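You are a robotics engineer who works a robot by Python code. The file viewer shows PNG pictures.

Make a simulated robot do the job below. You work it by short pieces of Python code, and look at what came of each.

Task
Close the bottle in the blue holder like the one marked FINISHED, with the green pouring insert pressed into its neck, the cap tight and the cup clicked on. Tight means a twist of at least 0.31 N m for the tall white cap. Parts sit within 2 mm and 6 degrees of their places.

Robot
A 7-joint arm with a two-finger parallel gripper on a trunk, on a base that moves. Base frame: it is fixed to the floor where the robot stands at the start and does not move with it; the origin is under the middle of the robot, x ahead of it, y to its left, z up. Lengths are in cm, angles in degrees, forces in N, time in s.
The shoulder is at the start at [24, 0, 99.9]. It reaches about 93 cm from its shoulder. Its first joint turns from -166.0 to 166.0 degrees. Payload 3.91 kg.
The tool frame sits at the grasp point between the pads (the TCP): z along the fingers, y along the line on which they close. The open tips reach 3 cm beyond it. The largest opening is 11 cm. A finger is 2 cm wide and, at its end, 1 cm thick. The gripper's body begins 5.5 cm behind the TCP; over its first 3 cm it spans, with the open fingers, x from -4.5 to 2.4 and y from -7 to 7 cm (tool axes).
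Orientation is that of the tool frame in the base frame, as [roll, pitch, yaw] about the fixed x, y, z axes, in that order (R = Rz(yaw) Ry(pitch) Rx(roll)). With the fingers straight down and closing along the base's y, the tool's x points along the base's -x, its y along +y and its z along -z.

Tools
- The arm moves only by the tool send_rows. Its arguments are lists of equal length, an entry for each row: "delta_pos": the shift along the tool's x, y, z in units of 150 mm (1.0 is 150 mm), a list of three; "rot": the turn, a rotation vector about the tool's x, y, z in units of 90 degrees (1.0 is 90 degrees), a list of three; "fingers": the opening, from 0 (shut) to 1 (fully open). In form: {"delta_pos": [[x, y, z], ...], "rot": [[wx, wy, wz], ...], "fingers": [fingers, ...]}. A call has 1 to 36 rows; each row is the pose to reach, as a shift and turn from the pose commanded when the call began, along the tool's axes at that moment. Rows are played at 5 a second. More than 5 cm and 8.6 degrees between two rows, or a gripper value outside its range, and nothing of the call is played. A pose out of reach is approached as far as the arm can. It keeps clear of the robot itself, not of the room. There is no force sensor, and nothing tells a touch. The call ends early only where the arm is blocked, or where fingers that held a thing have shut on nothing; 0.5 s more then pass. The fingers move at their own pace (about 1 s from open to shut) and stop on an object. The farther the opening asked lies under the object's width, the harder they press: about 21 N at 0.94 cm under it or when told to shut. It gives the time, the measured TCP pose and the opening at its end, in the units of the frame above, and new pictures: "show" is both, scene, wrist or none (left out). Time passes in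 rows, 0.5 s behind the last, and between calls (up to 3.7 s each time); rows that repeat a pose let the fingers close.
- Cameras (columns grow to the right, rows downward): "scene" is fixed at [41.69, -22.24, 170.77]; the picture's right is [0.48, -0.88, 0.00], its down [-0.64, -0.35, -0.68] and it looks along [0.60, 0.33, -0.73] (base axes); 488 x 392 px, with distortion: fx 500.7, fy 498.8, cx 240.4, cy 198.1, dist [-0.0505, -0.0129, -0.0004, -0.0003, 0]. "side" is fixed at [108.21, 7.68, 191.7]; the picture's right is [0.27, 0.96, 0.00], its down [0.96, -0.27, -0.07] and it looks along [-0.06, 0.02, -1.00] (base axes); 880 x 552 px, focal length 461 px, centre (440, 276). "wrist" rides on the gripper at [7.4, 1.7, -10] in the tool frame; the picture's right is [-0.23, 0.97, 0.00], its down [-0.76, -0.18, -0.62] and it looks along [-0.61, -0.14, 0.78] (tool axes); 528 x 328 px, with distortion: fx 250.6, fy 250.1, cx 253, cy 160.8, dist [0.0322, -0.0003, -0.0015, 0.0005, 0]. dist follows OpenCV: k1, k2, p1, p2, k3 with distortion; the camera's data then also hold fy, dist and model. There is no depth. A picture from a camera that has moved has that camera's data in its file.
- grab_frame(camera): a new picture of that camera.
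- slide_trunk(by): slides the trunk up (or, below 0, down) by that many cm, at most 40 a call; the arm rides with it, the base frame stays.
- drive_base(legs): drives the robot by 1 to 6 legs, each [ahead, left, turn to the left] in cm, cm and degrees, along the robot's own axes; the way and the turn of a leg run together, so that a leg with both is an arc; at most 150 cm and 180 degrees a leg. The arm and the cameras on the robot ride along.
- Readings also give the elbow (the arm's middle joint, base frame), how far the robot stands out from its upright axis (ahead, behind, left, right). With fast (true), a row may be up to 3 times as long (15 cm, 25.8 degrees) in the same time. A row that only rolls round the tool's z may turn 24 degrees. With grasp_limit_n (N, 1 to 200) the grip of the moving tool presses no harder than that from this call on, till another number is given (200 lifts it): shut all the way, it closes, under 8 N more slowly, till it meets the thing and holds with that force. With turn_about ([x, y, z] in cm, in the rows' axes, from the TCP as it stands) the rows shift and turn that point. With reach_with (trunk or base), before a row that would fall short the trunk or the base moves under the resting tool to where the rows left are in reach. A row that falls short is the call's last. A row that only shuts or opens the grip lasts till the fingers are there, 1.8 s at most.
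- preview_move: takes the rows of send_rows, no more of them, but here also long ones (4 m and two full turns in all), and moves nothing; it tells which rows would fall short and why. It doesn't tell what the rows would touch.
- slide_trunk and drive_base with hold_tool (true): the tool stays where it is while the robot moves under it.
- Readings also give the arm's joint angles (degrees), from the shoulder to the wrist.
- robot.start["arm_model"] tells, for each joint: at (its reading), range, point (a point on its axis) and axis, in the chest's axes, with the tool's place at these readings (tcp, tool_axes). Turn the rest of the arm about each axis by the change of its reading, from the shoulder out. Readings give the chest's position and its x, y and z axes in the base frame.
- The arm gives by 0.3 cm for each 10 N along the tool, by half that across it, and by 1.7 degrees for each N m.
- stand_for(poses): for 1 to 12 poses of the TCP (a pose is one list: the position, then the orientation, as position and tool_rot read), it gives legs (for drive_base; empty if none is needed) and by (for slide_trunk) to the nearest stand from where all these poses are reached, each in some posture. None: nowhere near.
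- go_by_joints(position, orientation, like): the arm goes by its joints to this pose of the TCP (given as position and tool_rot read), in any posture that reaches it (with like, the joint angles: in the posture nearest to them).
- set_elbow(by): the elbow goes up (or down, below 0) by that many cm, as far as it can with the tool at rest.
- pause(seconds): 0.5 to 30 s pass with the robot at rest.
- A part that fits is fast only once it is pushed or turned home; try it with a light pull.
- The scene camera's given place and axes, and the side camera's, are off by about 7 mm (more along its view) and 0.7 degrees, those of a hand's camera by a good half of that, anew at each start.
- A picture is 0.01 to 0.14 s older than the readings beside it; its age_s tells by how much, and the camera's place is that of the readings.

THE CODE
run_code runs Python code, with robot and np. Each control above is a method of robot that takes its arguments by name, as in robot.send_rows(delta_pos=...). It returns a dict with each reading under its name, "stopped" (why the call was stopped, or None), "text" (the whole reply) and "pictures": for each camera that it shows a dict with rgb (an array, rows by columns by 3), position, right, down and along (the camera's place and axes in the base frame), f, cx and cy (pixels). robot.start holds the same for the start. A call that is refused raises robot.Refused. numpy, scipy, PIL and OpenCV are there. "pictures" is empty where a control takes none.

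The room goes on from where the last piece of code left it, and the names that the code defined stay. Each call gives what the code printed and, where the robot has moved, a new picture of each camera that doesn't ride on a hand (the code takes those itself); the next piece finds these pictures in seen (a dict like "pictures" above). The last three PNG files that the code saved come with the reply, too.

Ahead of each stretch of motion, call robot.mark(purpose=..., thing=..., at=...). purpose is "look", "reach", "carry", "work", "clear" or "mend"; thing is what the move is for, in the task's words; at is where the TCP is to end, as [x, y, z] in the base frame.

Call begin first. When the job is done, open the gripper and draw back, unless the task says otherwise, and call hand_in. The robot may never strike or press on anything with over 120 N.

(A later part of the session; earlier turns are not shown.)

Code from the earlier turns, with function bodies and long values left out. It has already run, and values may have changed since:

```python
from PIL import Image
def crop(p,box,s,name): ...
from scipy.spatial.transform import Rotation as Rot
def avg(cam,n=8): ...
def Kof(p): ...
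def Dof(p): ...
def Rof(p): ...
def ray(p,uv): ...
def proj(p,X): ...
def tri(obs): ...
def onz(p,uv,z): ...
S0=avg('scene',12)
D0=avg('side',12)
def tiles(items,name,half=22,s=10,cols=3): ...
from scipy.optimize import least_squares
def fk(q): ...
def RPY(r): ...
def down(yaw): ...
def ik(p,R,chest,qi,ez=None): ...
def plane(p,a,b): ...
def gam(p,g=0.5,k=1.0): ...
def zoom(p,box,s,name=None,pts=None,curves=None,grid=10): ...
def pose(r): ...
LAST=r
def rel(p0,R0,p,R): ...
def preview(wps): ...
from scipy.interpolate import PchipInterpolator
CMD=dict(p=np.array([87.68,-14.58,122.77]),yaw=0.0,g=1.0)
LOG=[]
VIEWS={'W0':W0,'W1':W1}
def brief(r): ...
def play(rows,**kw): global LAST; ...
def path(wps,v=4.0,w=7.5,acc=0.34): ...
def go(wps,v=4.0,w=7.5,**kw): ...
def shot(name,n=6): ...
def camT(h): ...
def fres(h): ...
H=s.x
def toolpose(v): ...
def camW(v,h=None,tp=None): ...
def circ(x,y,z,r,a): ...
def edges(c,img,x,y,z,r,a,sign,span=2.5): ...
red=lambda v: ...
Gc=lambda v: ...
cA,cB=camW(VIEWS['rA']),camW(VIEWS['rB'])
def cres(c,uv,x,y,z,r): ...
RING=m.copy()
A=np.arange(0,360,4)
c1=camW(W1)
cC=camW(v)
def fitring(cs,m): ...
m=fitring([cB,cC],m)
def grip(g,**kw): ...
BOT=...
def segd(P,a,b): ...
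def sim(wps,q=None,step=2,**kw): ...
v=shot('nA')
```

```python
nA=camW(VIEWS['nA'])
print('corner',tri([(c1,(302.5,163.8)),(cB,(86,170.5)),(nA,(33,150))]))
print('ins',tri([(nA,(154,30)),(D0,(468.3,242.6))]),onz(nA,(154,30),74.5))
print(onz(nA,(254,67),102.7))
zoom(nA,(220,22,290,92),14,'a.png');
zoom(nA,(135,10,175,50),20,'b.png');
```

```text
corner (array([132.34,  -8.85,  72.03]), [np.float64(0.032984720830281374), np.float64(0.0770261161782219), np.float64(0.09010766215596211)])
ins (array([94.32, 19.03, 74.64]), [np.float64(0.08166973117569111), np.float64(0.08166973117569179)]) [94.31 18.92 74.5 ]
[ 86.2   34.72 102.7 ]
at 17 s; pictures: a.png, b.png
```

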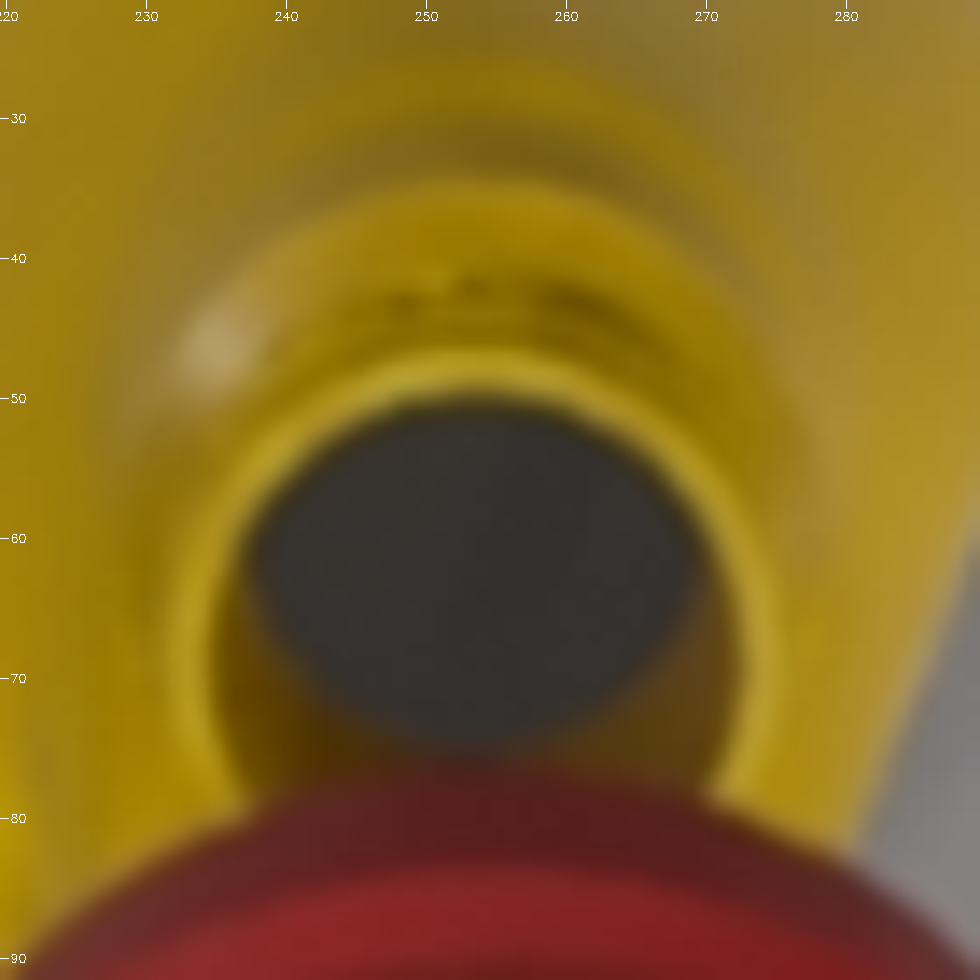

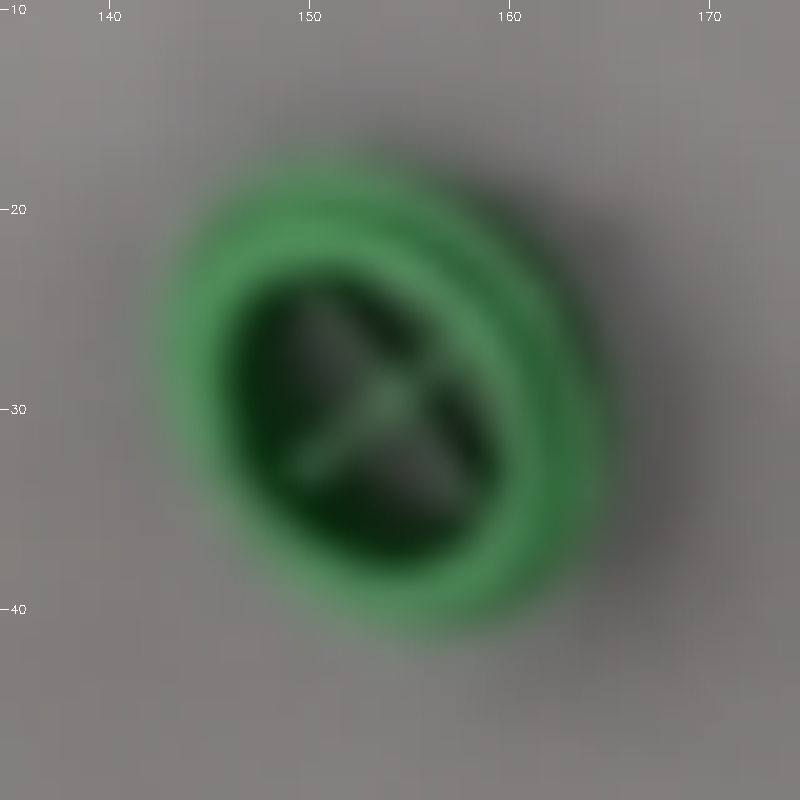

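```python
def fitc(c,img,x,y,z,r,arc,sign,span=2.5,fixr=False,rel_az=True,show=True):
    m=np.array([x,y,r],float)
    for it in range(5):
        az=np.degrees(np.arctan2(m[1]-c['position'][1],m[0]-c['position'][0])) if rel_az else 0
        uv=edges(c,img,m[0],m[1],z,m[2],az+np.asarray(arc),sign,span)
        s=least_squares(lambda m:np.r_[cres(c,uv,m[0],m[1],z,m[2]),(m[2]-r)*(1e3 if fixr else 1e-3)],m,loss='soft_l1',f_scale=.3);m=s.x
    if show: print('circle',m.round(3).tolist(),'z',z,'sd',round(s.fun.std(),2),'n',len(uv),'/',len(arc))
    return m
Rc_=lambda v:v['f32'][...,0]
m=fitc(nA,Rc_(nA),86.3,34.7,102.7,1.55,np.arange(70,291,5),1);nuv=proj(nA,[m[0],m[1],102.7])[0]
FULL=np.arange(0,360,6)
def cen(c,img,uv,z,r,sign,arc=FULL,span=1.5):
    X=onz(c,uv,z);m=fitc(c,img,X[0],X[1],z,r,arc,sign,span);return proj(c,[m[0],m[1],z])[0]
OBS=[('neck','nA',nuv),('neck','S',cen(S0,Rc_(S0),(85.6,182.7),102.8,1.5,1)),('neck','D',cen(D0,Rc_(D0),(544.9,163.3),102.8,1.5,1)),
('cup','S',cen(S0,Gc(S0),(179.1,196.7),76,2.65,-1)),('cup','D',cen(D0,D0['f32'][...,2],(542.1,294.1),76,2.65,-1)),('cup','W1',cen(c1,c1['f32'][...,2],(486,72),76,2.65,-1)),
('cap','S',cen(S0,Gc(S0),(236,304.5),75,2.3,-1)),('cap','D',cen(D0,Gc(D0),(413.4,247.6),75,2.3,-1)),('cap','W0',(381,176.3)),
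('ins','S',(188.5,270.7)),('ins','D',(468.3,242.6)),('ins','nA',(152.8,30.4)),
('ring','S',(288,208.5)),('ring','D',(457.9,368.3)),('ring','rB',proj(cB,[124.49,7.3,73.04])[0]),('ring','rC',proj(cC,[124.49,7.3,73.04])[0]),
('c1','W1',(302.5,163.8)),('c1','rB',(86,170.5)),('c1','nA',(33,150)),('c1','rC',(54.3,216)),('c1','D',(404,415)),
('c2','W0',(319.6,101)),('c2','D',(348.5,185.3)),('c3','nA',(520,3.3)),('c3','D',(659.2,106.6)),
('g1','W1',(300.5,187.5)),('g1','S',(373.7,192)),('g1','D',(391.5,428)),('g2','W0',(319.5,129.5)),('g2','D',(330.6,177))]
def adj(c,d):
    o=dict(c);R=Rof(c)@Rot.from_rotvec(np.radians(d[3:6])).as_matrix().T
    o.update(position=c['position']+d[:3],right=R[0],down=R[1],along=R[2]);return o
def bundle():
    names=sorted({o[0] for o in OBS});vs=sorted({o[1] for o in OBS}-{'S','D'})
    tp={k:toolpose(VIEWS[k]) for k in vs}
    def cams(x):
        C={'S':adj(S0,x[8:14]),'D':adj(D0,x[14:20])}
        for i,k in enumerate(vs): C[k]=adj(camW(VIEWS[k],x[:8],tp[k]),x[20+6*i:26+6*i])
        return C
    n=20+6*len(vs);x=np.zeros(n);x[:8]=H;C=cams(x)
    x=np.r_[x,np.concatenate([tri([(C[o[1]],o[2]) for o in OBS if o[0]==k])[0] for k in names])]
    def f(x):
        C=cams(x);Pn=dict(zip(names,x[n:].reshape(-1,3)))
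        return np.r_[fres(x[:8]),x[8:20]/.7,x[20:n]/np.tile([.05]*3+[.08]*3,len(vs)),np.concatenate([(proj(C[c],Pn[k])[0]-uv)/(.5 if len(k)==2 else .25) for k,c,uv in OBS])]
    s=least_squares(f,x);sd=np.sqrt(np.diag(np.linalg.inv(s.jac.T@s.jac)))
    print('H',s.x[:8],sd[:8],'S',s.x[8:14],'D',s.x[14:20]);print(s.fun[-2*len(OBS):].round(1))
    for i,k in enumerate(names): print(k,s.x[n+3*i:n+3*i+3],sd[n+3*i:n+3*i+3])
    return s.x[:8],cams(s.x),dict(zip(names,s.x[n:].reshape(-1,3)))
H2,CC,PN=bundle()
```

```text
circle [86.436, 34.747, 1.571] z 102.7 sd 0.08 n 45 / 45
circle [86.438, 36.483, 1.557] z 102.8 sd 0.16 n 60 / 60
circle [86.704, 35.125, 1.53] z 102.8 sd 0.08 n 60 / 60
circle [112.027, 34.857, 2.72] z 76 sd 0.18 n 60 / 60
circle [112.033, 33.171, 2.66] z 76 sd 0.08 n 60 / 60
circle [111.82, 32.647, 2.661] z 76 sd 0.14 n 60 / 60
circle [91.645, 6.49, 2.361] z 75 sd 0.13 n 60 / 60
circle [91.875, 5.213, 2.28] z 75 sd 0.09 n 60 / 60
H [-0.08 -0.2   0.26 -0.04 -0.21 -0.19  0.07  0.97] [0.06 0.02 0.09 0.07 0.09 0.07 0.03 0.01] S [ 0.4  -0.21 -0.21 -0.94 -0.04 -0.  ] D [ 0.   -0.19 -0.02 -0.17 -0.06  0.12]
[ 0.1 -0.1  0.1 -0.2 -0.1  0.1  0.3  0.   0.2 -0.2 -0.  -0.  -0.   0.1 -0.   0.1  0.1  0.1 -0.2  0.4  0.5 -0.  -0.4  0.2  0.2 -0.1 -0.5 -0.2  0.2  0.2  0.
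 -0.1  0.   0.1 -0.1 -0.3  0.2 -0.2  0.   0.2  0.1  0.3  0.5 -0.3 -0.6  0.5 -0.   0.   0.  -0.  -1.1 -0.1 -0.8 -0.5  0.   0.1 -0.3  0.1  0.4 -0.3]
c1 [132.45  -9.13  71.87] [0.13 0.12 0.15]
c2 [70.79 -7.74 71.07] [0.13 0.12 0.27]
c3 [73.11 76.92 73.2 ] [0.19 0.64 0.78]
cap [91.97  4.62 74.65] [0.1  0.08 0.19]
cup [112.11  32.75  75.47] [0.12 0.1  0.24]
g1 [132.53 -11.38  81.73] [0.21 0.11 0.29]
g2 [70.81 -9.95 81.46] [0.13 0.1  0.22]
ins [94.46 18.56 74.4 ] [0.09 0.07 0.18]
neck [ 86.62  34.78 102.13] [0.1  0.06 0.24]
ring [124.58   7.3   72.86] [0.13 0.04 0.23]
at 17 s; pictures: none, as the robot has not moved
```

```python
H=(H+H2)/2
def camL(v):
    "hand picture in a frame at the TCP, axes as the base's at yaw 0"
    return camW(v,tp=(np.zeros(3),down(0)))
cB,cC=camW(VIEWS['rB']),camW(VIEWS['rC']);m=fitring([cB,cC],RING.copy())
zt=m[2]-toolpose(VIEWS['rC'])[0][2]
for k in ['rD','nA']:
    L=camL(VIEWS[k]); a=fitc(L,red(L),0,0,zt,2.67,np.arange(-60,61,4),-1,fixr=True); b=fitc(L,Rc_(L),0,0,zt,2.67,np.arange(140,221,4),-1,fixr=True)
off=(a[:2]+b[:2])/2
def rz(a): a=np.radians(a);return np.array([[np.cos(a),-np.sin(a)],[np.sin(a),np.cos(a)]])
xy=np.array([86.53,34.76])-rz(30)@off-(toolpose(VIEWS['nA'])[0]-CMD['p'])[:2]*.5;print(off,xy)
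go([(*xy,106.4,30,0)],v=3);v=shot('nB');nB=camW(v)
zoom(gam(nB,.8,1.1),(190,55,320,180),8,'a.png',curves=[proj(nB,circ(86.53,34.76,102.4,1.59,A))]);
```

```text
[124.48   7.3   73.05  72.13   2.67] 0.16081354411294577
circle [-0.053, 0.018, 2.67] z -2.2762676424605246 sd 0.11 n 31 / 31
circle [-0.035, 0.0, 2.67] z -2.2762676424605246 sd 0.06 n 21 / 21
circle [-0.045, 0.057, 2.67] z -2.2762676424605246 sd 0.13 n 31 / 31
circle [-0.027, 0.011, 2.67] z -2.2762676424605246 sd 0.29 n 21 / 21
[-0.04  0.03] [86.53 34.69]
t 18.4 pos [86.54, 34.75, 106.16] rot [-179.8, 0.0, -149.9] w 5.29 q [-108.9, 102.1, 75.9, 115.8, 72.8, 97.1, 140.5] elbow [50.83, 37.39, 121.41] chest [49.05, 3.07, 112.89] stopped None
  cmd [ 86.53  34.69 106.4 ] 30.0 err [ 0.01  0.06 -0.24] [-0.17 -0.1   0.1 ]
at 18 s; pictures: scene, side, a.png
```

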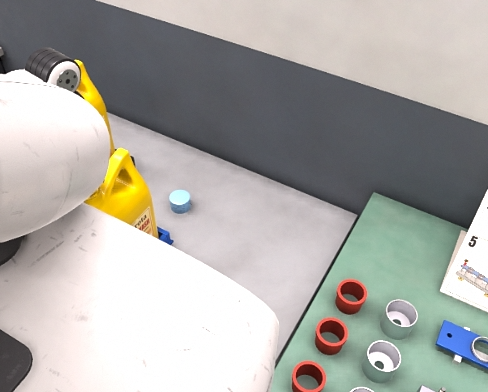

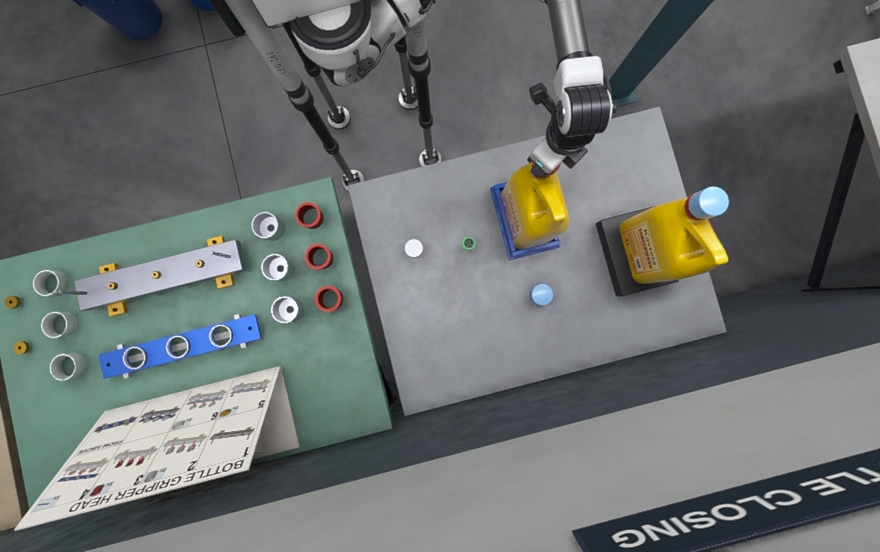

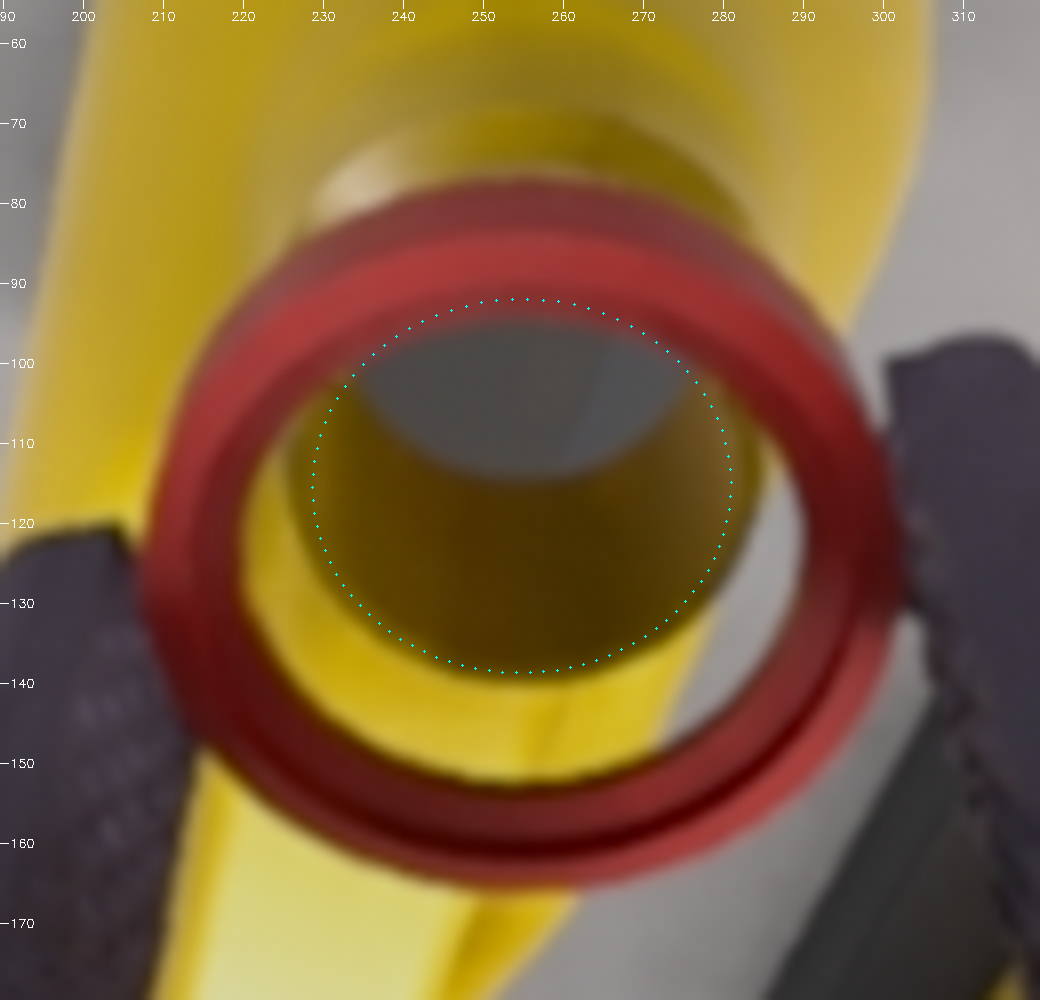

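```python
nA=camW(VIEWS['nA']);print(toolpose(VIEWS['nB'])[0],toolpose(VIEWS['nA'])[0])
for z in [101.8,102.1,102.4]:
    fitc(nA,Rc_(nA),86.5,34.75,z,1.6,np.arange(70,291,5),1)
    fitc(nA,Rc_(nA),86.5,34.75,z,1.88,np.arange(90,271,5),-1,1.5)
    fitc(nB,Rc_(nB),86.5,34.75,z,1.83,np.arange(-100,101,4),1)
    fitc(nB,Rc_(nB),86.5,34.75,z,1.59,np.arange(-100,101,4),1,1.5)
    print()
zoom(gam(nB,1,2.6),(215,85,295,150),12,'a.png');
Sx,Dx=CC['S'],CC['D']
F_,e=tri([(Sx,cen(S0,Gc(S0),(40.1,73.8),110,2.65,-1)),(Dx,cen(D0,D0['f32'][...,2],(713.6,200.5),110,2.65,-1))]);print(F_,e)
N_=PN['neck'];A2=np.arange(0,360,8)
a=zoom(Sx,(20,62,66,108),14,curves=[proj(Sx,circ(F_[0],F_[1],F_[2]-d,2.67,A2)) for d in (0,4,4.3,5.2)])
b=zoom(Sx,(64,168,110,214),14,curves=[proj(Sx,circ(N_[0],N_[1],N_[2]-d,r,A2)) for d,r in ((0,1.85),(2,1.85),(2.4,2.3))])
Image.fromarray(np.hstack([a,b])).save('b.png')
for k,a,b in [('handletop',(123,150),(559,217)),('finhandle',(77,61),(722,259))]: print(k,tri([(Sx,a),(Dx,b)]))
```

```text
[ 86.52  34.77 106.26] [ 86.69  34.91 113.96]
circle [86.729, 34.83, 1.638] z 101.8 sd 0.08 n 45 / 45
circle [86.755, 34.83, 1.906] z 101.8 sd 0.13 n 37 / 37
circle [86.74, 34.856, 1.879] z 101.8 sd 0.11 n 51 / 51
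circle [86.724, 34.841, 1.527] z 101.8 sd 0.42 n 20 / 51

circle [86.632, 34.8, 1.616] z 102.1 sd 0.08 n 45 / 45
circle [86.656, 34.799, 1.88] z 102.1 sd 0.12 n 37 / 37
circle [86.586, 34.806, 1.838] z 102.1 sd 0.11 n 51 / 51
circle [86.587, 34.795, 1.495] z 102.1 sd 0.43 n 20 / 51

circle [86.535, 34.771, 1.595] z 102.4 sd 0.09 n 45 / 45
circle [86.562, 34.769, 1.855] z 102.4 sd 0.12 n 37 / 37
circle [86.431, 34.753, 1.8] z 102.4 sd 0.11 n 51 / 51
circle [86.5, 34.75, 1.59] z 102.4 sd 0.0 n 0 / 51

circle [102.964, 62.043, 2.798] z 110 sd 0.39 n 60 / 60
circle [103.159, 60.133, 2.658] z 110 sd 0.13 n 59 / 60
[103.07  60.32 108.82] [np.float64(0.009785418005272477), np.float64(0.00978541800524889)]
handletop (array([ 97.63,  34.41, 102.18]), [np.float64(0.0010494917013412163), np.float64(0.0010494917013397353)])
finhandle (array([113.83,  60.  , 106.33]), [np.float64(0.04510900961003206), np.float64(0.04510900961007438)])
at 18 s; pictures: a.png, b.png
```

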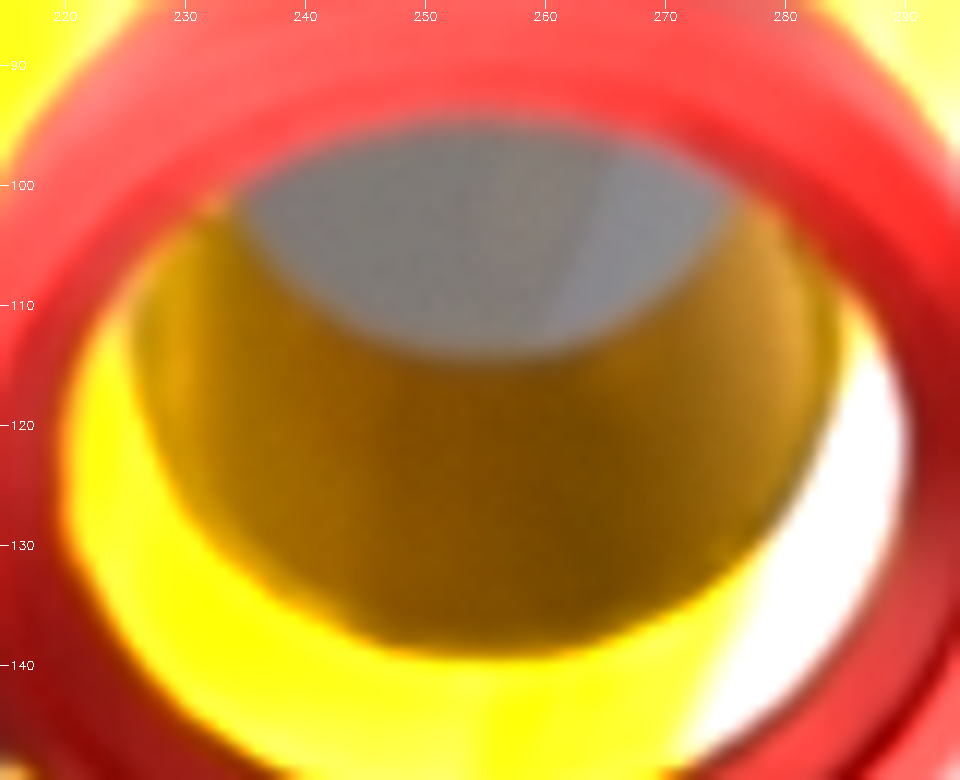

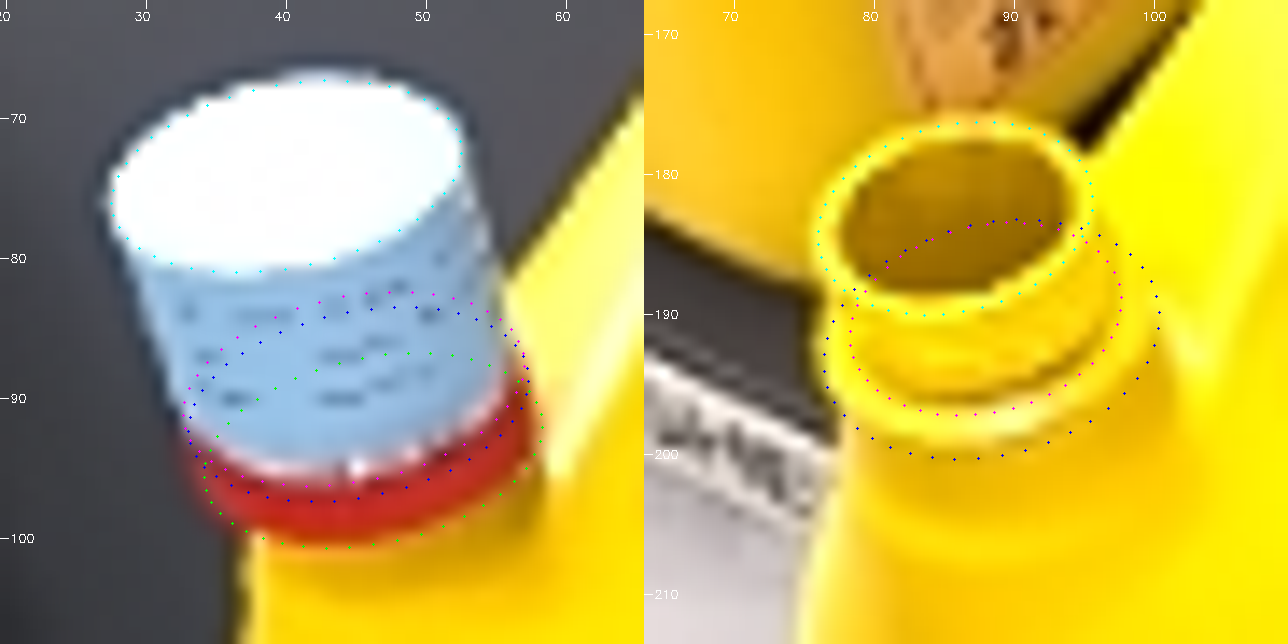

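```python
xy=CMD['p'][:2]+[.2,.06]
rows=[[*xy,z,30,0] for z in (106.1,105.7,105.1,104.4,103.7,103.2,102.85,102.6)]
play(rows);v=shot('nC');nC=camW(v);print(toolpose(v)[0])
L=camL(v); a=fitc(L,red(L),0,0,zt,2.67,np.arange(140,221,4),-1,fixr=True)
zoom(gam(nC,.7,1.2),(185,55,325,200),7,'a.png',curves=[proj(nC,circ(86.69,34.83,101.9,1.87,A)),proj(L,circ(*off,zt,2.67,A))]);
```

```text
t 20.4 pos [86.67, 34.8, 103.24] rot [179.8, 0.2, -150.1] w 5.29 q [-108.7, 99.9, 79.4, 117.3, 76.5, 94.8, 140.1] elbow [50.85, 37.61, 119.88] chest [49.02, 3.04, 113.07] stopped None
  cmd [ 86.73  34.75 102.6 ] 30.0 err [-0.06  0.05  0.64] [ 0.27 -0.07 -0.1 ]
[ 86.64  34.85 103.28]
circle [-0.03, -0.244, 2.67] z -2.2762676424605246 sd 1.08 n 17 / 21
at 20 s; pictures: scene, side, a.png
```

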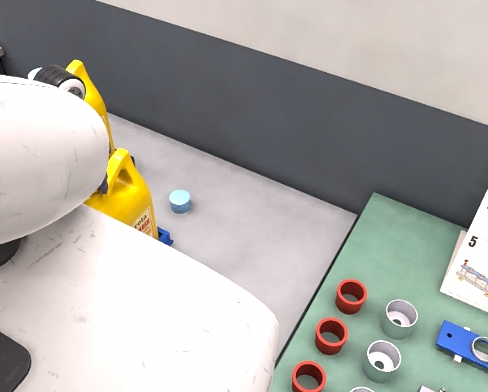

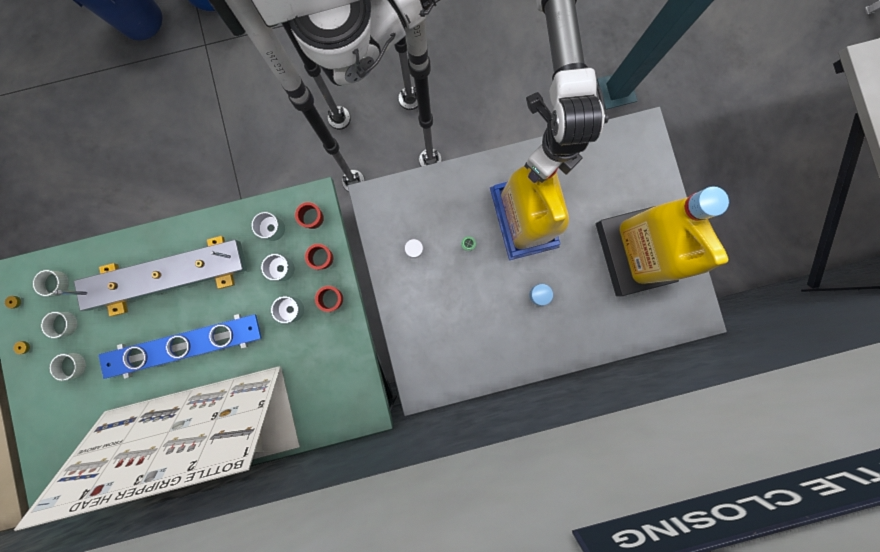

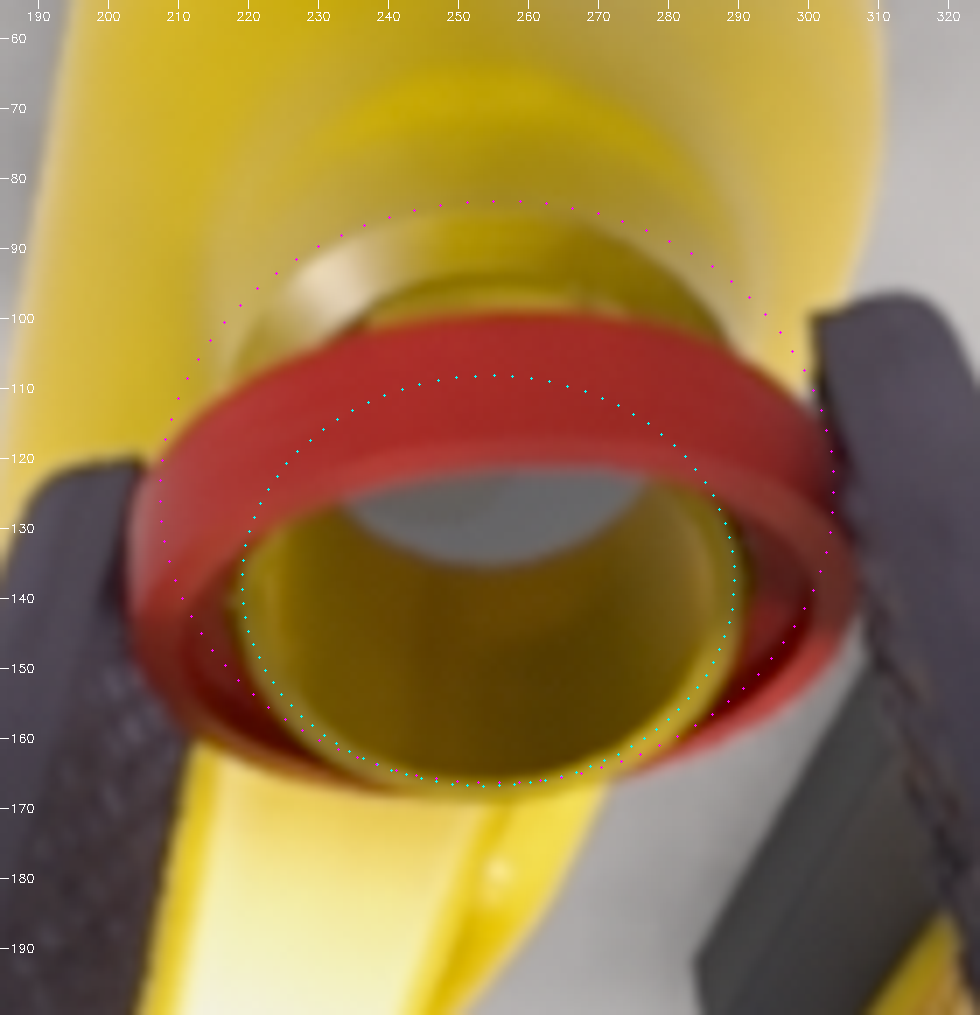

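```python
yel=lambda v:v['f32'][...,1]
for z in [101.9,102.1,102.3,102.5]:
    fitc(nC,Gc(nC),86.69-(z-101.9)*.6,34.83-(z-101.9)*.2,z,1.88,np.r_[np.arange(-100,-35,3),np.arange(36,101,3)],-1)
    fitc(nC,Rc_(nC),86.69-(z-101.9)*.6,34.83-(z-101.9)*.2,z,1.63,np.r_[np.arange(-100,61,3)],1)
zoom(gam(nC,.8,2.0),(195,90,315,175),10,'a.png');
L=camL(VIEWS['rD'])
for z in [zt-.3,zt-.5,zt-.7,zt-.9]:
    fitc(L,red(L),0,0,z,2.0,np.arange(-75,76,4),1,3.5);fitc(L,red(L),0,0,z,2.0,np.arange(105,256,4),1,3.5)
zoom(gam(VIEWS['nA'],.7,1.5),(200,70,310,172),9,'b.png');
```

```text
circle [86.824, 34.884, 1.934] z 101.9 sd 0.26 n 44 / 44
circle [86.928, 34.92, 1.597] z 101.9 sd 0.49 n 54 / 54
circle [86.693, 34.84, 1.9] z 102.1 sd 0.26 n 44 / 44
circle [86.795, 34.876, 1.568] z 102.1 sd 0.48 n 54 / 54
circle [86.562, 34.797, 1.865] z 102.3 sd 0.26 n 44 / 44
circle [86.661, 34.833, 1.539] z 102.3 sd 0.49 n 54 / 54
circle [86.43, 34.755, 1.83] z 102.5 sd 0.26 n 44 / 44
circle [86.529, 34.789, 1.51] z 102.5 sd 0.49 n 54 / 54
circle [-0.235, 0.055, 1.947] z -2.5762676424605244 sd 0.32 n 38 / 38
circle [-0.068, 0.009, 1.961] z -2.5762676424605244 sd 0.07 n 38 / 38
circle [-0.119, 0.03, 1.978] z -2.7762676424605246 sd 0.31 n 38 / 38
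circle [0.05, -0.016, 1.993] z -2.7762676424605246 sd 0.07 n 38 / 38
circle [-0.006, 0.007, 2.011] z -2.9762676424605248 sd 0.31 n 38 / 38
circle [0.168, -0.041, 2.025] z -2.9762676424605248 sd 0.07 n 38 / 38
circle [0.112, -0.019, 2.04] z -3.1762676424605245 sd 0.31 n 38 / 38
circle [0.285, -0.066, 2.057] z -3.1762676424605245 sd 0.07 n 38 / 38
at 20 s; pictures: a.png, b.png
```

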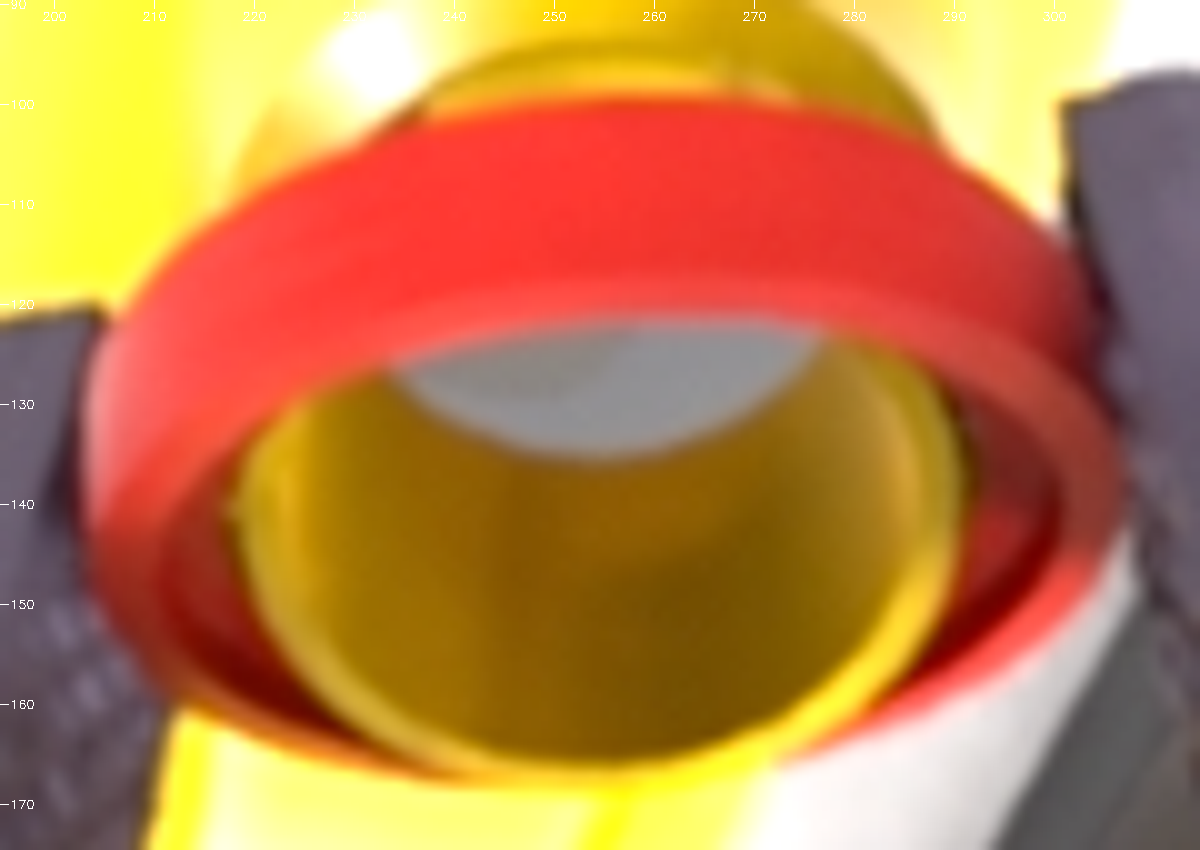

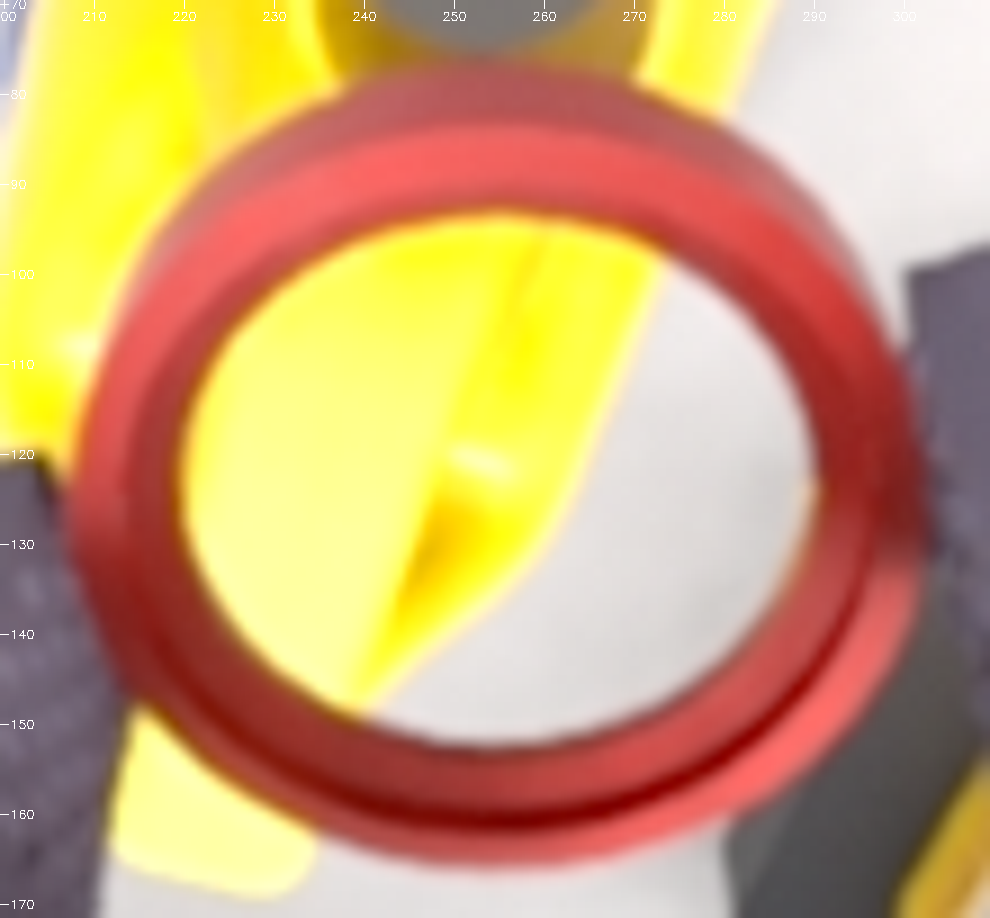

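```python
def inobj(c,p,R):
    o=dict(c);o.update(position=R.T@(c['position']-p),right=R.T@c['right'],down=R.T@c['down'],along=R.T@c['along']);return o
def objR(m): return Rot.from_rotvec(np.radians([m[3],m[4],0])).as_matrix()
def fitpose(c,m,feats,spans=(3,2.5,2,1.5,1.5),prior=None):
    m=np.array(m,float)
    for sp in spans:
        o=inobj(c,m[:3],objR(m));az=np.degrees(np.arctan2(-o['position'][1],-o['position'][0]))
        E=[(edges(o,img,0,0,z,r,az+np.asarray(arc),sg,sp),z,r) for img,z,r,arc,sg in feats]
        def f(m):
            o=inobj(c,m[:3],objR(m));return np.concatenate([cres(o,uv,0,0,z,r) for uv,z,r in E]+([prior(m)] if prior else []))
        s=least_squares(f,m,loss='soft_l1',f_scale=.3);m=s.x
    print('pose',m.round(3).tolist(),'sd',round(s.fun.std(),2),[len(e[0]) for e in E]);return m
L=camL(VIEWS['nC'])
top=np.array([(204,148),(209,136.5),(222,126.5),(240,120),(262,117.2),(284,119.5),(299,126.5),(307,138),(300,152.5),(287,161),(275,165.5),(232,167),(220,163.5),(210,158)],float)
bot=np.array([(210,115.5),(222,107.5),(238,101.5),(258,99),(276,100.5),(290,105),(300,112)],float)
s=least_squares(lambda m:np.r_[cres(inobj(L,m[:3],objR(m)),top,0,0,.46,2.67),cres(inobj(L,m[:3],objR(m)),bot,0,0,-.46,2.67)],[0,0,-1.6,0,22]);print(s.x,s.fun)
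hue=lambda v:(v['f32'][...,1]+3)/(v['f32'][...,0]+3)
mr=fitpose(L,s.x,[(Gc(L),-.46,2.67,np.arange(115,240,4),1),(Gc(L),.46,2.67,np.r_[np.arange(35,75,3),np.arange(-58,-35,3)],1),(red(L),.46,2.33,np.arange(150,210,4),1),(Gc(L),.46,2.67,np.arange(150,210,4),-1)],spans=(2,1.5,1.5))
o=inobj(L,mr[:3],objR(mr))
zoom(gam(nC,.8,2.0),(195,90,315,175),10,'a.png',curves=[proj(o,circ(0,0,z,r,A)) for z,r in ((.46,2.67),(-.46,2.67),(.46,2.33),(.15,1.97))]);
L0=camL(VIEWS['rD'])
fitpose(L0,[0,0,zt-.46,0,0],[(Gc(L0),-.46,2.67,np.arange(115,240,4),1),(Gc(L0),.46,2.67,np.arange(-55,60,3),1),(Rc_(L0),.46,2.67,np.arange(150,210,4),-1)])
p_,R_=toolpose(VIEWS['nC']);print('ring centre world',p_+R_@down(0).T@mr[:3])
Dn=avg('side',6)
a=zoom(D0,(490,150,580,265),6);b=zoom(Dn,(490,150,580,265),6)
Image.fromarray(np.hstack([b,np.clip(128+2*(b.astype(int)-a),0,255).astype(np.uint8)])).save('b.png')
```

```text
[-0.08  0.02 -1.23  1.56 26.02] [-0.45 -1.61 -1.29 -0.85 -0.39 -0.31 -1.17 -1.02 -0.85  0.07  1.03 -0.04 -0.41 -0.2   1.09  0.88  1.21  0.96  0.71  0.42  0.18]
pose [-0.12, 0.008, -1.192, 1.253, 26.186] sd 0.47 [28, 22, 15, 15]
pose [-0.0, -0.008, -2.812, 0.244, -0.337] sd 0.14 [31, 39, 15]
ring centre world [ 86.53  34.81 102.08]
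at 20 s; pictures: a.png, b.png
```

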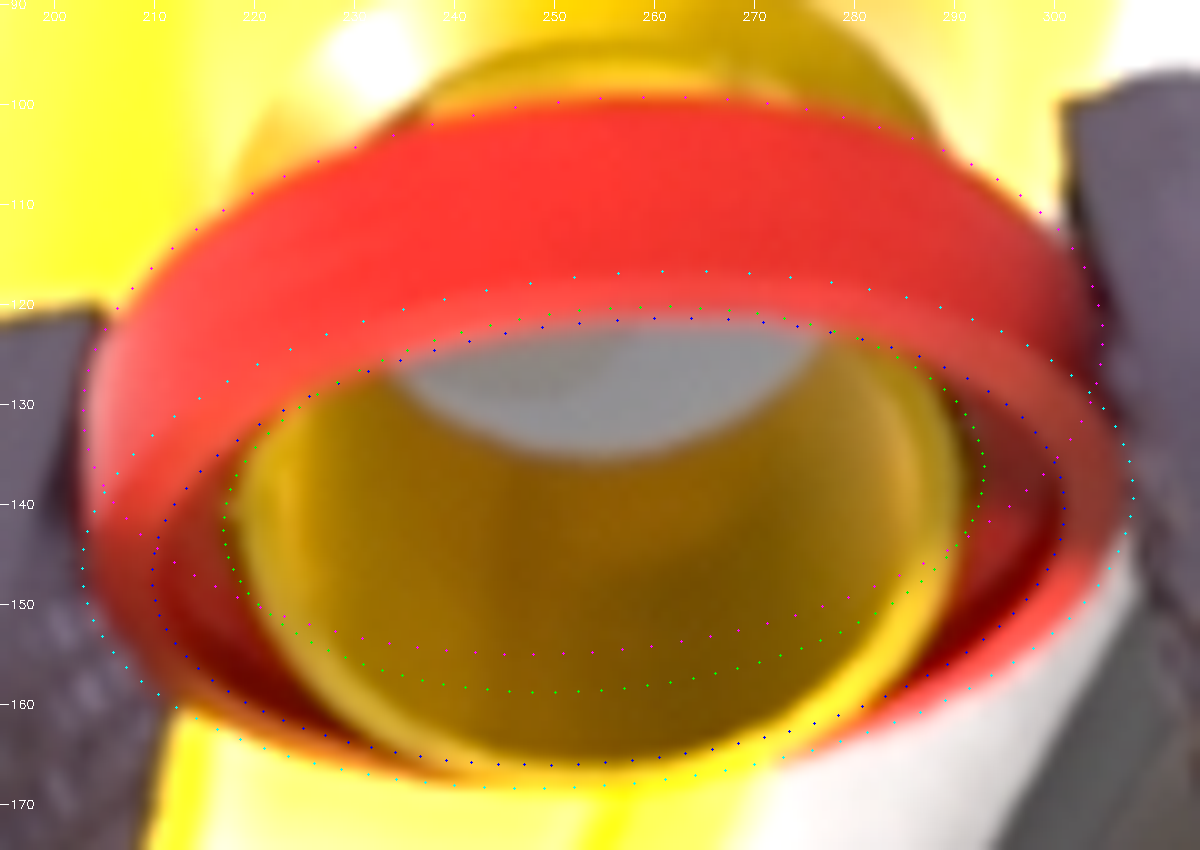

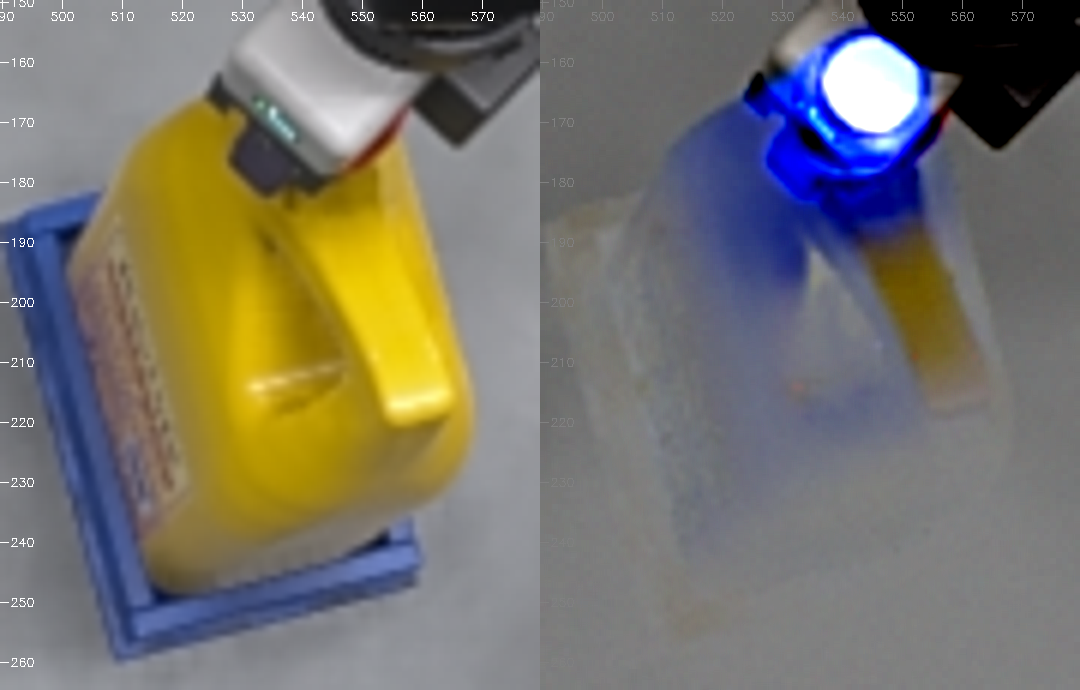

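```python
lum=lambda v:v['f32']@np.array([.299,.587,.114])
X=onz(Dx,(457.9,368.3),72.6)
for f_ in (Gc,lum):
    a=fitc(Dx,f_(Dx),X[0],X[1],72.6,2.7,FULL,1,1.5);b=fitc(Dx,f_(Dx),X[0],X[1],72.6,2.0,FULL,-1,1.5);print((a[2]+b[2])/2)
for hh in (.40,.43,.46):
    mr=fitpose(L,mr,[(Gc(L),-hh,2.69,np.arange(115,240,4),1),(Gc(L),hh,2.69,np.r_[np.arange(35,75,3),np.arange(-58,-35,3)],1),(Gc(L),hh,2.69,np.arange(150,210,4),-1)],spans=(2,1.5,1.5))
    print(hh,'ring centre world',p_+R_@down(0).T@mr[:3])
    fitpose(L0,[0,0,zt-.46,0,0],[(Gc(L0),-hh,2.69,np.arange(115,240,4),1),(Gc(L0),hh,2.69,np.arange(-55,60,3),1),(Rc_(L0),hh,2.69,np.arange(150,210,4),-1)])
CMD['tilt']=0.0
def RT(yaw,tilt): return down(yaw)@Rot.from_euler('y',tilt,degrees=True).as_matrix()
print(preview([([86.2,34.6,103.4],RT(30,-20)),([86.2,34.6,101.4],RT(30,-27))])['text'])
print(ik(np.array([86.2,34.6,101.4]),RT(30,-26),np.array(LAST['chest position']),np.array(LAST['joint angles'])))
```

```text
circle [124.631, 7.344, 2.699] z 72.6 sd 0.11 n 60 / 60
circle [124.624, 7.343, 2.01] z 72.6 sd 0.09 n 60 / 60
2.354504500414108
circle [124.617, 7.346, 2.683] z 72.6 sd 0.13 n 60 / 60
circle [124.61, 7.338, 2.055] z 72.6 sd 0.12 n 60 / 60
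2.368715977101469
pose [-0.354, 0.045, -0.783, 1.592, 28.14] sd 0.99 [21, 22, 15]
0.4 ring centre world [ 86.31  34.72 102.49]
pose [-0.028, -0.003, -2.714, 0.505, 0.665] sd 0.29 [30, 39, 15]
pose [-0.016, -0.009, -1.349, 1.071, 24.384] sd 0.34 [29, 22, 0]
0.43 ring centre world [ 86.63  34.85 101.93]
pose [0.01, -0.011, -2.803, 0.427, 0.222] sd 0.22 [31, 39, 15]
pose [-0.08, -0.004, -1.249, 1.284, 26.279] sd 0.55 [28, 22, 15]
0.46 ring centre world [ 86.57  34.82 102.03]
pose [0.051, -0.019, -2.897, 0.233, -0.286] sd 0.14 [31, 39, 15]
would fall short: row 2 (row 2: the arm would meet the robot's body; short by 1.0 cm and 4.0 degrees; another posture of the arm reaches the last pose; with reach_with the robot looks for a place from which the rows are in reach)
(array([-121.58,   90.46,   77.79,  135.17,   99.09,   79.54,  135.35]), np.float64(0.0004809492433028153), array([ 43.11,  35.51, 114.11]))
at 20 s; pictures: scene, side
```

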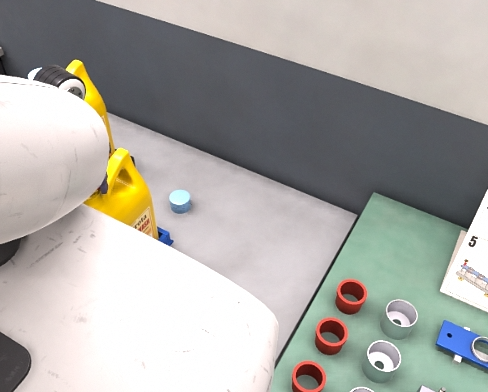

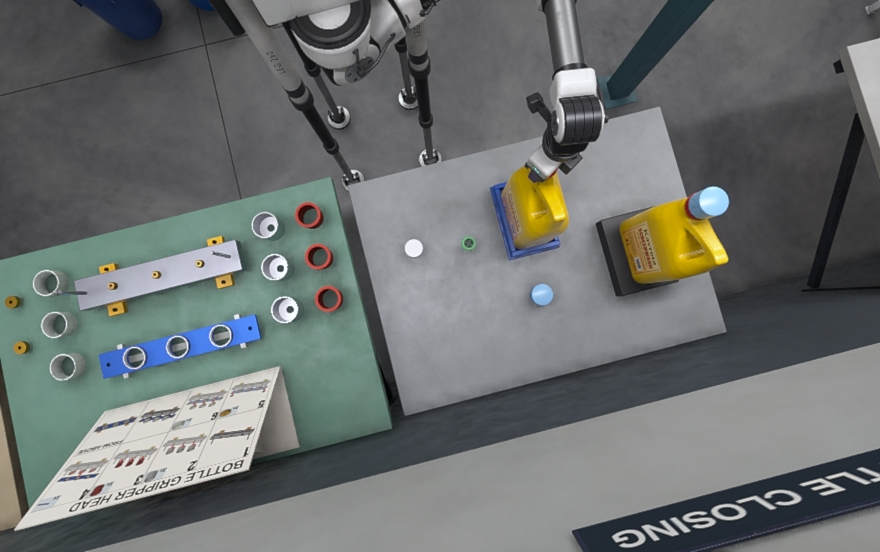

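```python
def play(rows,**kw):
    """rows: (x,y,z,yaw,g[,tilt]) absolute"""
    global LAST
    rows=[list(w)+([CMD['tilt']] if len(w)==5 else []) for w in rows]
    p0,R0=CMD['p'],RT(CMD['yaw'],CMD['tilt'])
    dp=[(R0.T@(np.array(w[:3])-p0)/15).tolist() for w in rows]
    if CMD['tilt']==0 and all(w[5]==0 for w in rows): rot=[[0,0,-(w[3]-CMD['yaw'])/90] for w in rows]
    else: rot=[rel(p0,R0,p0,RT(w[3],w[5]))[1] for w in rows]
    r=robot.send_rows(delta_pos=dp,rot=rot,fingers=[float(np.clip(w[4],0,1)) for w in rows],**kw)
    w=rows[-1];CMD.update(p=np.array(w[:3],float),yaw=float(w[3]),g=float(w[4]),tilt=float(w[5])); LAST=r
    LOG.append((dict(CMD),r)); brief(r)
    p,R=pose(r);print('  cmd',CMD['p'],round(CMD['yaw'],2),'err',p-CMD['p'],np.degrees(Rot.from_matrix(R@RT(CMD['yaw'],CMD['tilt']).T).as_rotvec()))
    if r['stopped']: print(r['text'])
    return r
def path(wps,v=4.0,w=7.5,acc=0.34):
    W=np.array([[*CMD['p'],CMD['yaw'],CMD['g'],CMD['tilt']]]+[list(a)+([0] if len(a)==5 else []) for a in wps],float)
    seg=lambda d:np.maximum(np.linalg.norm(d[:,:3],axis=1)/v,np.hypot(d[:,3],d[:,5])/w)
    s=np.r_[0,np.cumsum(seg(np.diff(W,axis=0))+1e-6)]
    F=PchipInterpolator(s,W)(np.linspace(0,s[-1],600)); L=np.r_[0,np.cumsum(seg(np.diff(F,axis=0))+1e-9)]
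    n=1
    while True:
        st=np.array([min(1,acc*(i+1),acc*(n-i)) for i in range(n)])
        if st.sum()>=L[-1]: break
        n+=1
    u=np.cumsum(st)/st.sum()*L[-1]
    o=np.array([np.interp(u,L,F[:,k]) for k in range(6)]).T;o[-1]=W[-1];return o
BIAS=np.array([0,.09,-.08]); RINGT=np.array([-.05,0,1.45])
def rrow(c,tilt): return [*(np.array(c)-RT(30,tilt)@RINGT-BIAS),30,0,tilt]
rows=[rrow((86.74,34.87,101.6),0),rrow((86.70,34.87,101.95),-1),rrow((86.67,34.85,102.0),-5),rrow((86.63,34.83,102.05),-10),rrow((86.59,34.80,102.05),-15),rrow((86.56,34.78,102.05),-18)]
print(np.array(rows))
pv=preview([(w[:3],RT(30,w[5])) for w in rows+[rrow((86.56,34.78,100.5),-18)]]);print(pv['text'])
if 'every row' in pv['text']:
    robot.mark(purpose='mend',thing='red ring',at=[round(float(a),1) for a in rows[-1][:3]])
    play(rows);v=shot('nD');nD=camW(v);p_,R_=toolpose(v);print(p_+R_@RINGT)
    zoom(gam(nD,.7,1.3),(185,65,325,190),8,'a.png',curves=[proj(nD,circ(86.58,34.79,102.25,1.87,A)),proj(o,circ(0,0,.46,2.67,A))]);
```

```text
[[ 86.7   34.75 103.13  30.     0.     0.  ]
 [ 86.63  34.74 103.48  30.     0.    -1.  ]
 [ 86.52  34.67 103.52  30.     0.    -5.  ]
 [ 86.37  34.59 103.55  30.     0.   -10.  ]
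 [ 86.22  34.5  103.52  30.     0.   -15.  ]
 [ 86.13  34.44 103.49  30.     0.   -18.  ]]
every row is in reach
t 22.3 pos [86.19, 34.46, 103.48] rot [-179.9, 18.1, -149.9] w 5.26 q [-116.9, 91.8, 73.6, 129.8, 90.5, 88.2, 136.7] elbow [45.9, 36.55, 114.88] chest [48.97, 2.93, 112.95] stopped None
  cmd [ 86.13  34.44 103.49] 30.0 err [ 0.06  0.02 -0.01] [-0.03 -0.13  0.07]
[ 86.57  34.68 102.09]
at 22 s; pictures: scene, side, a.png
```

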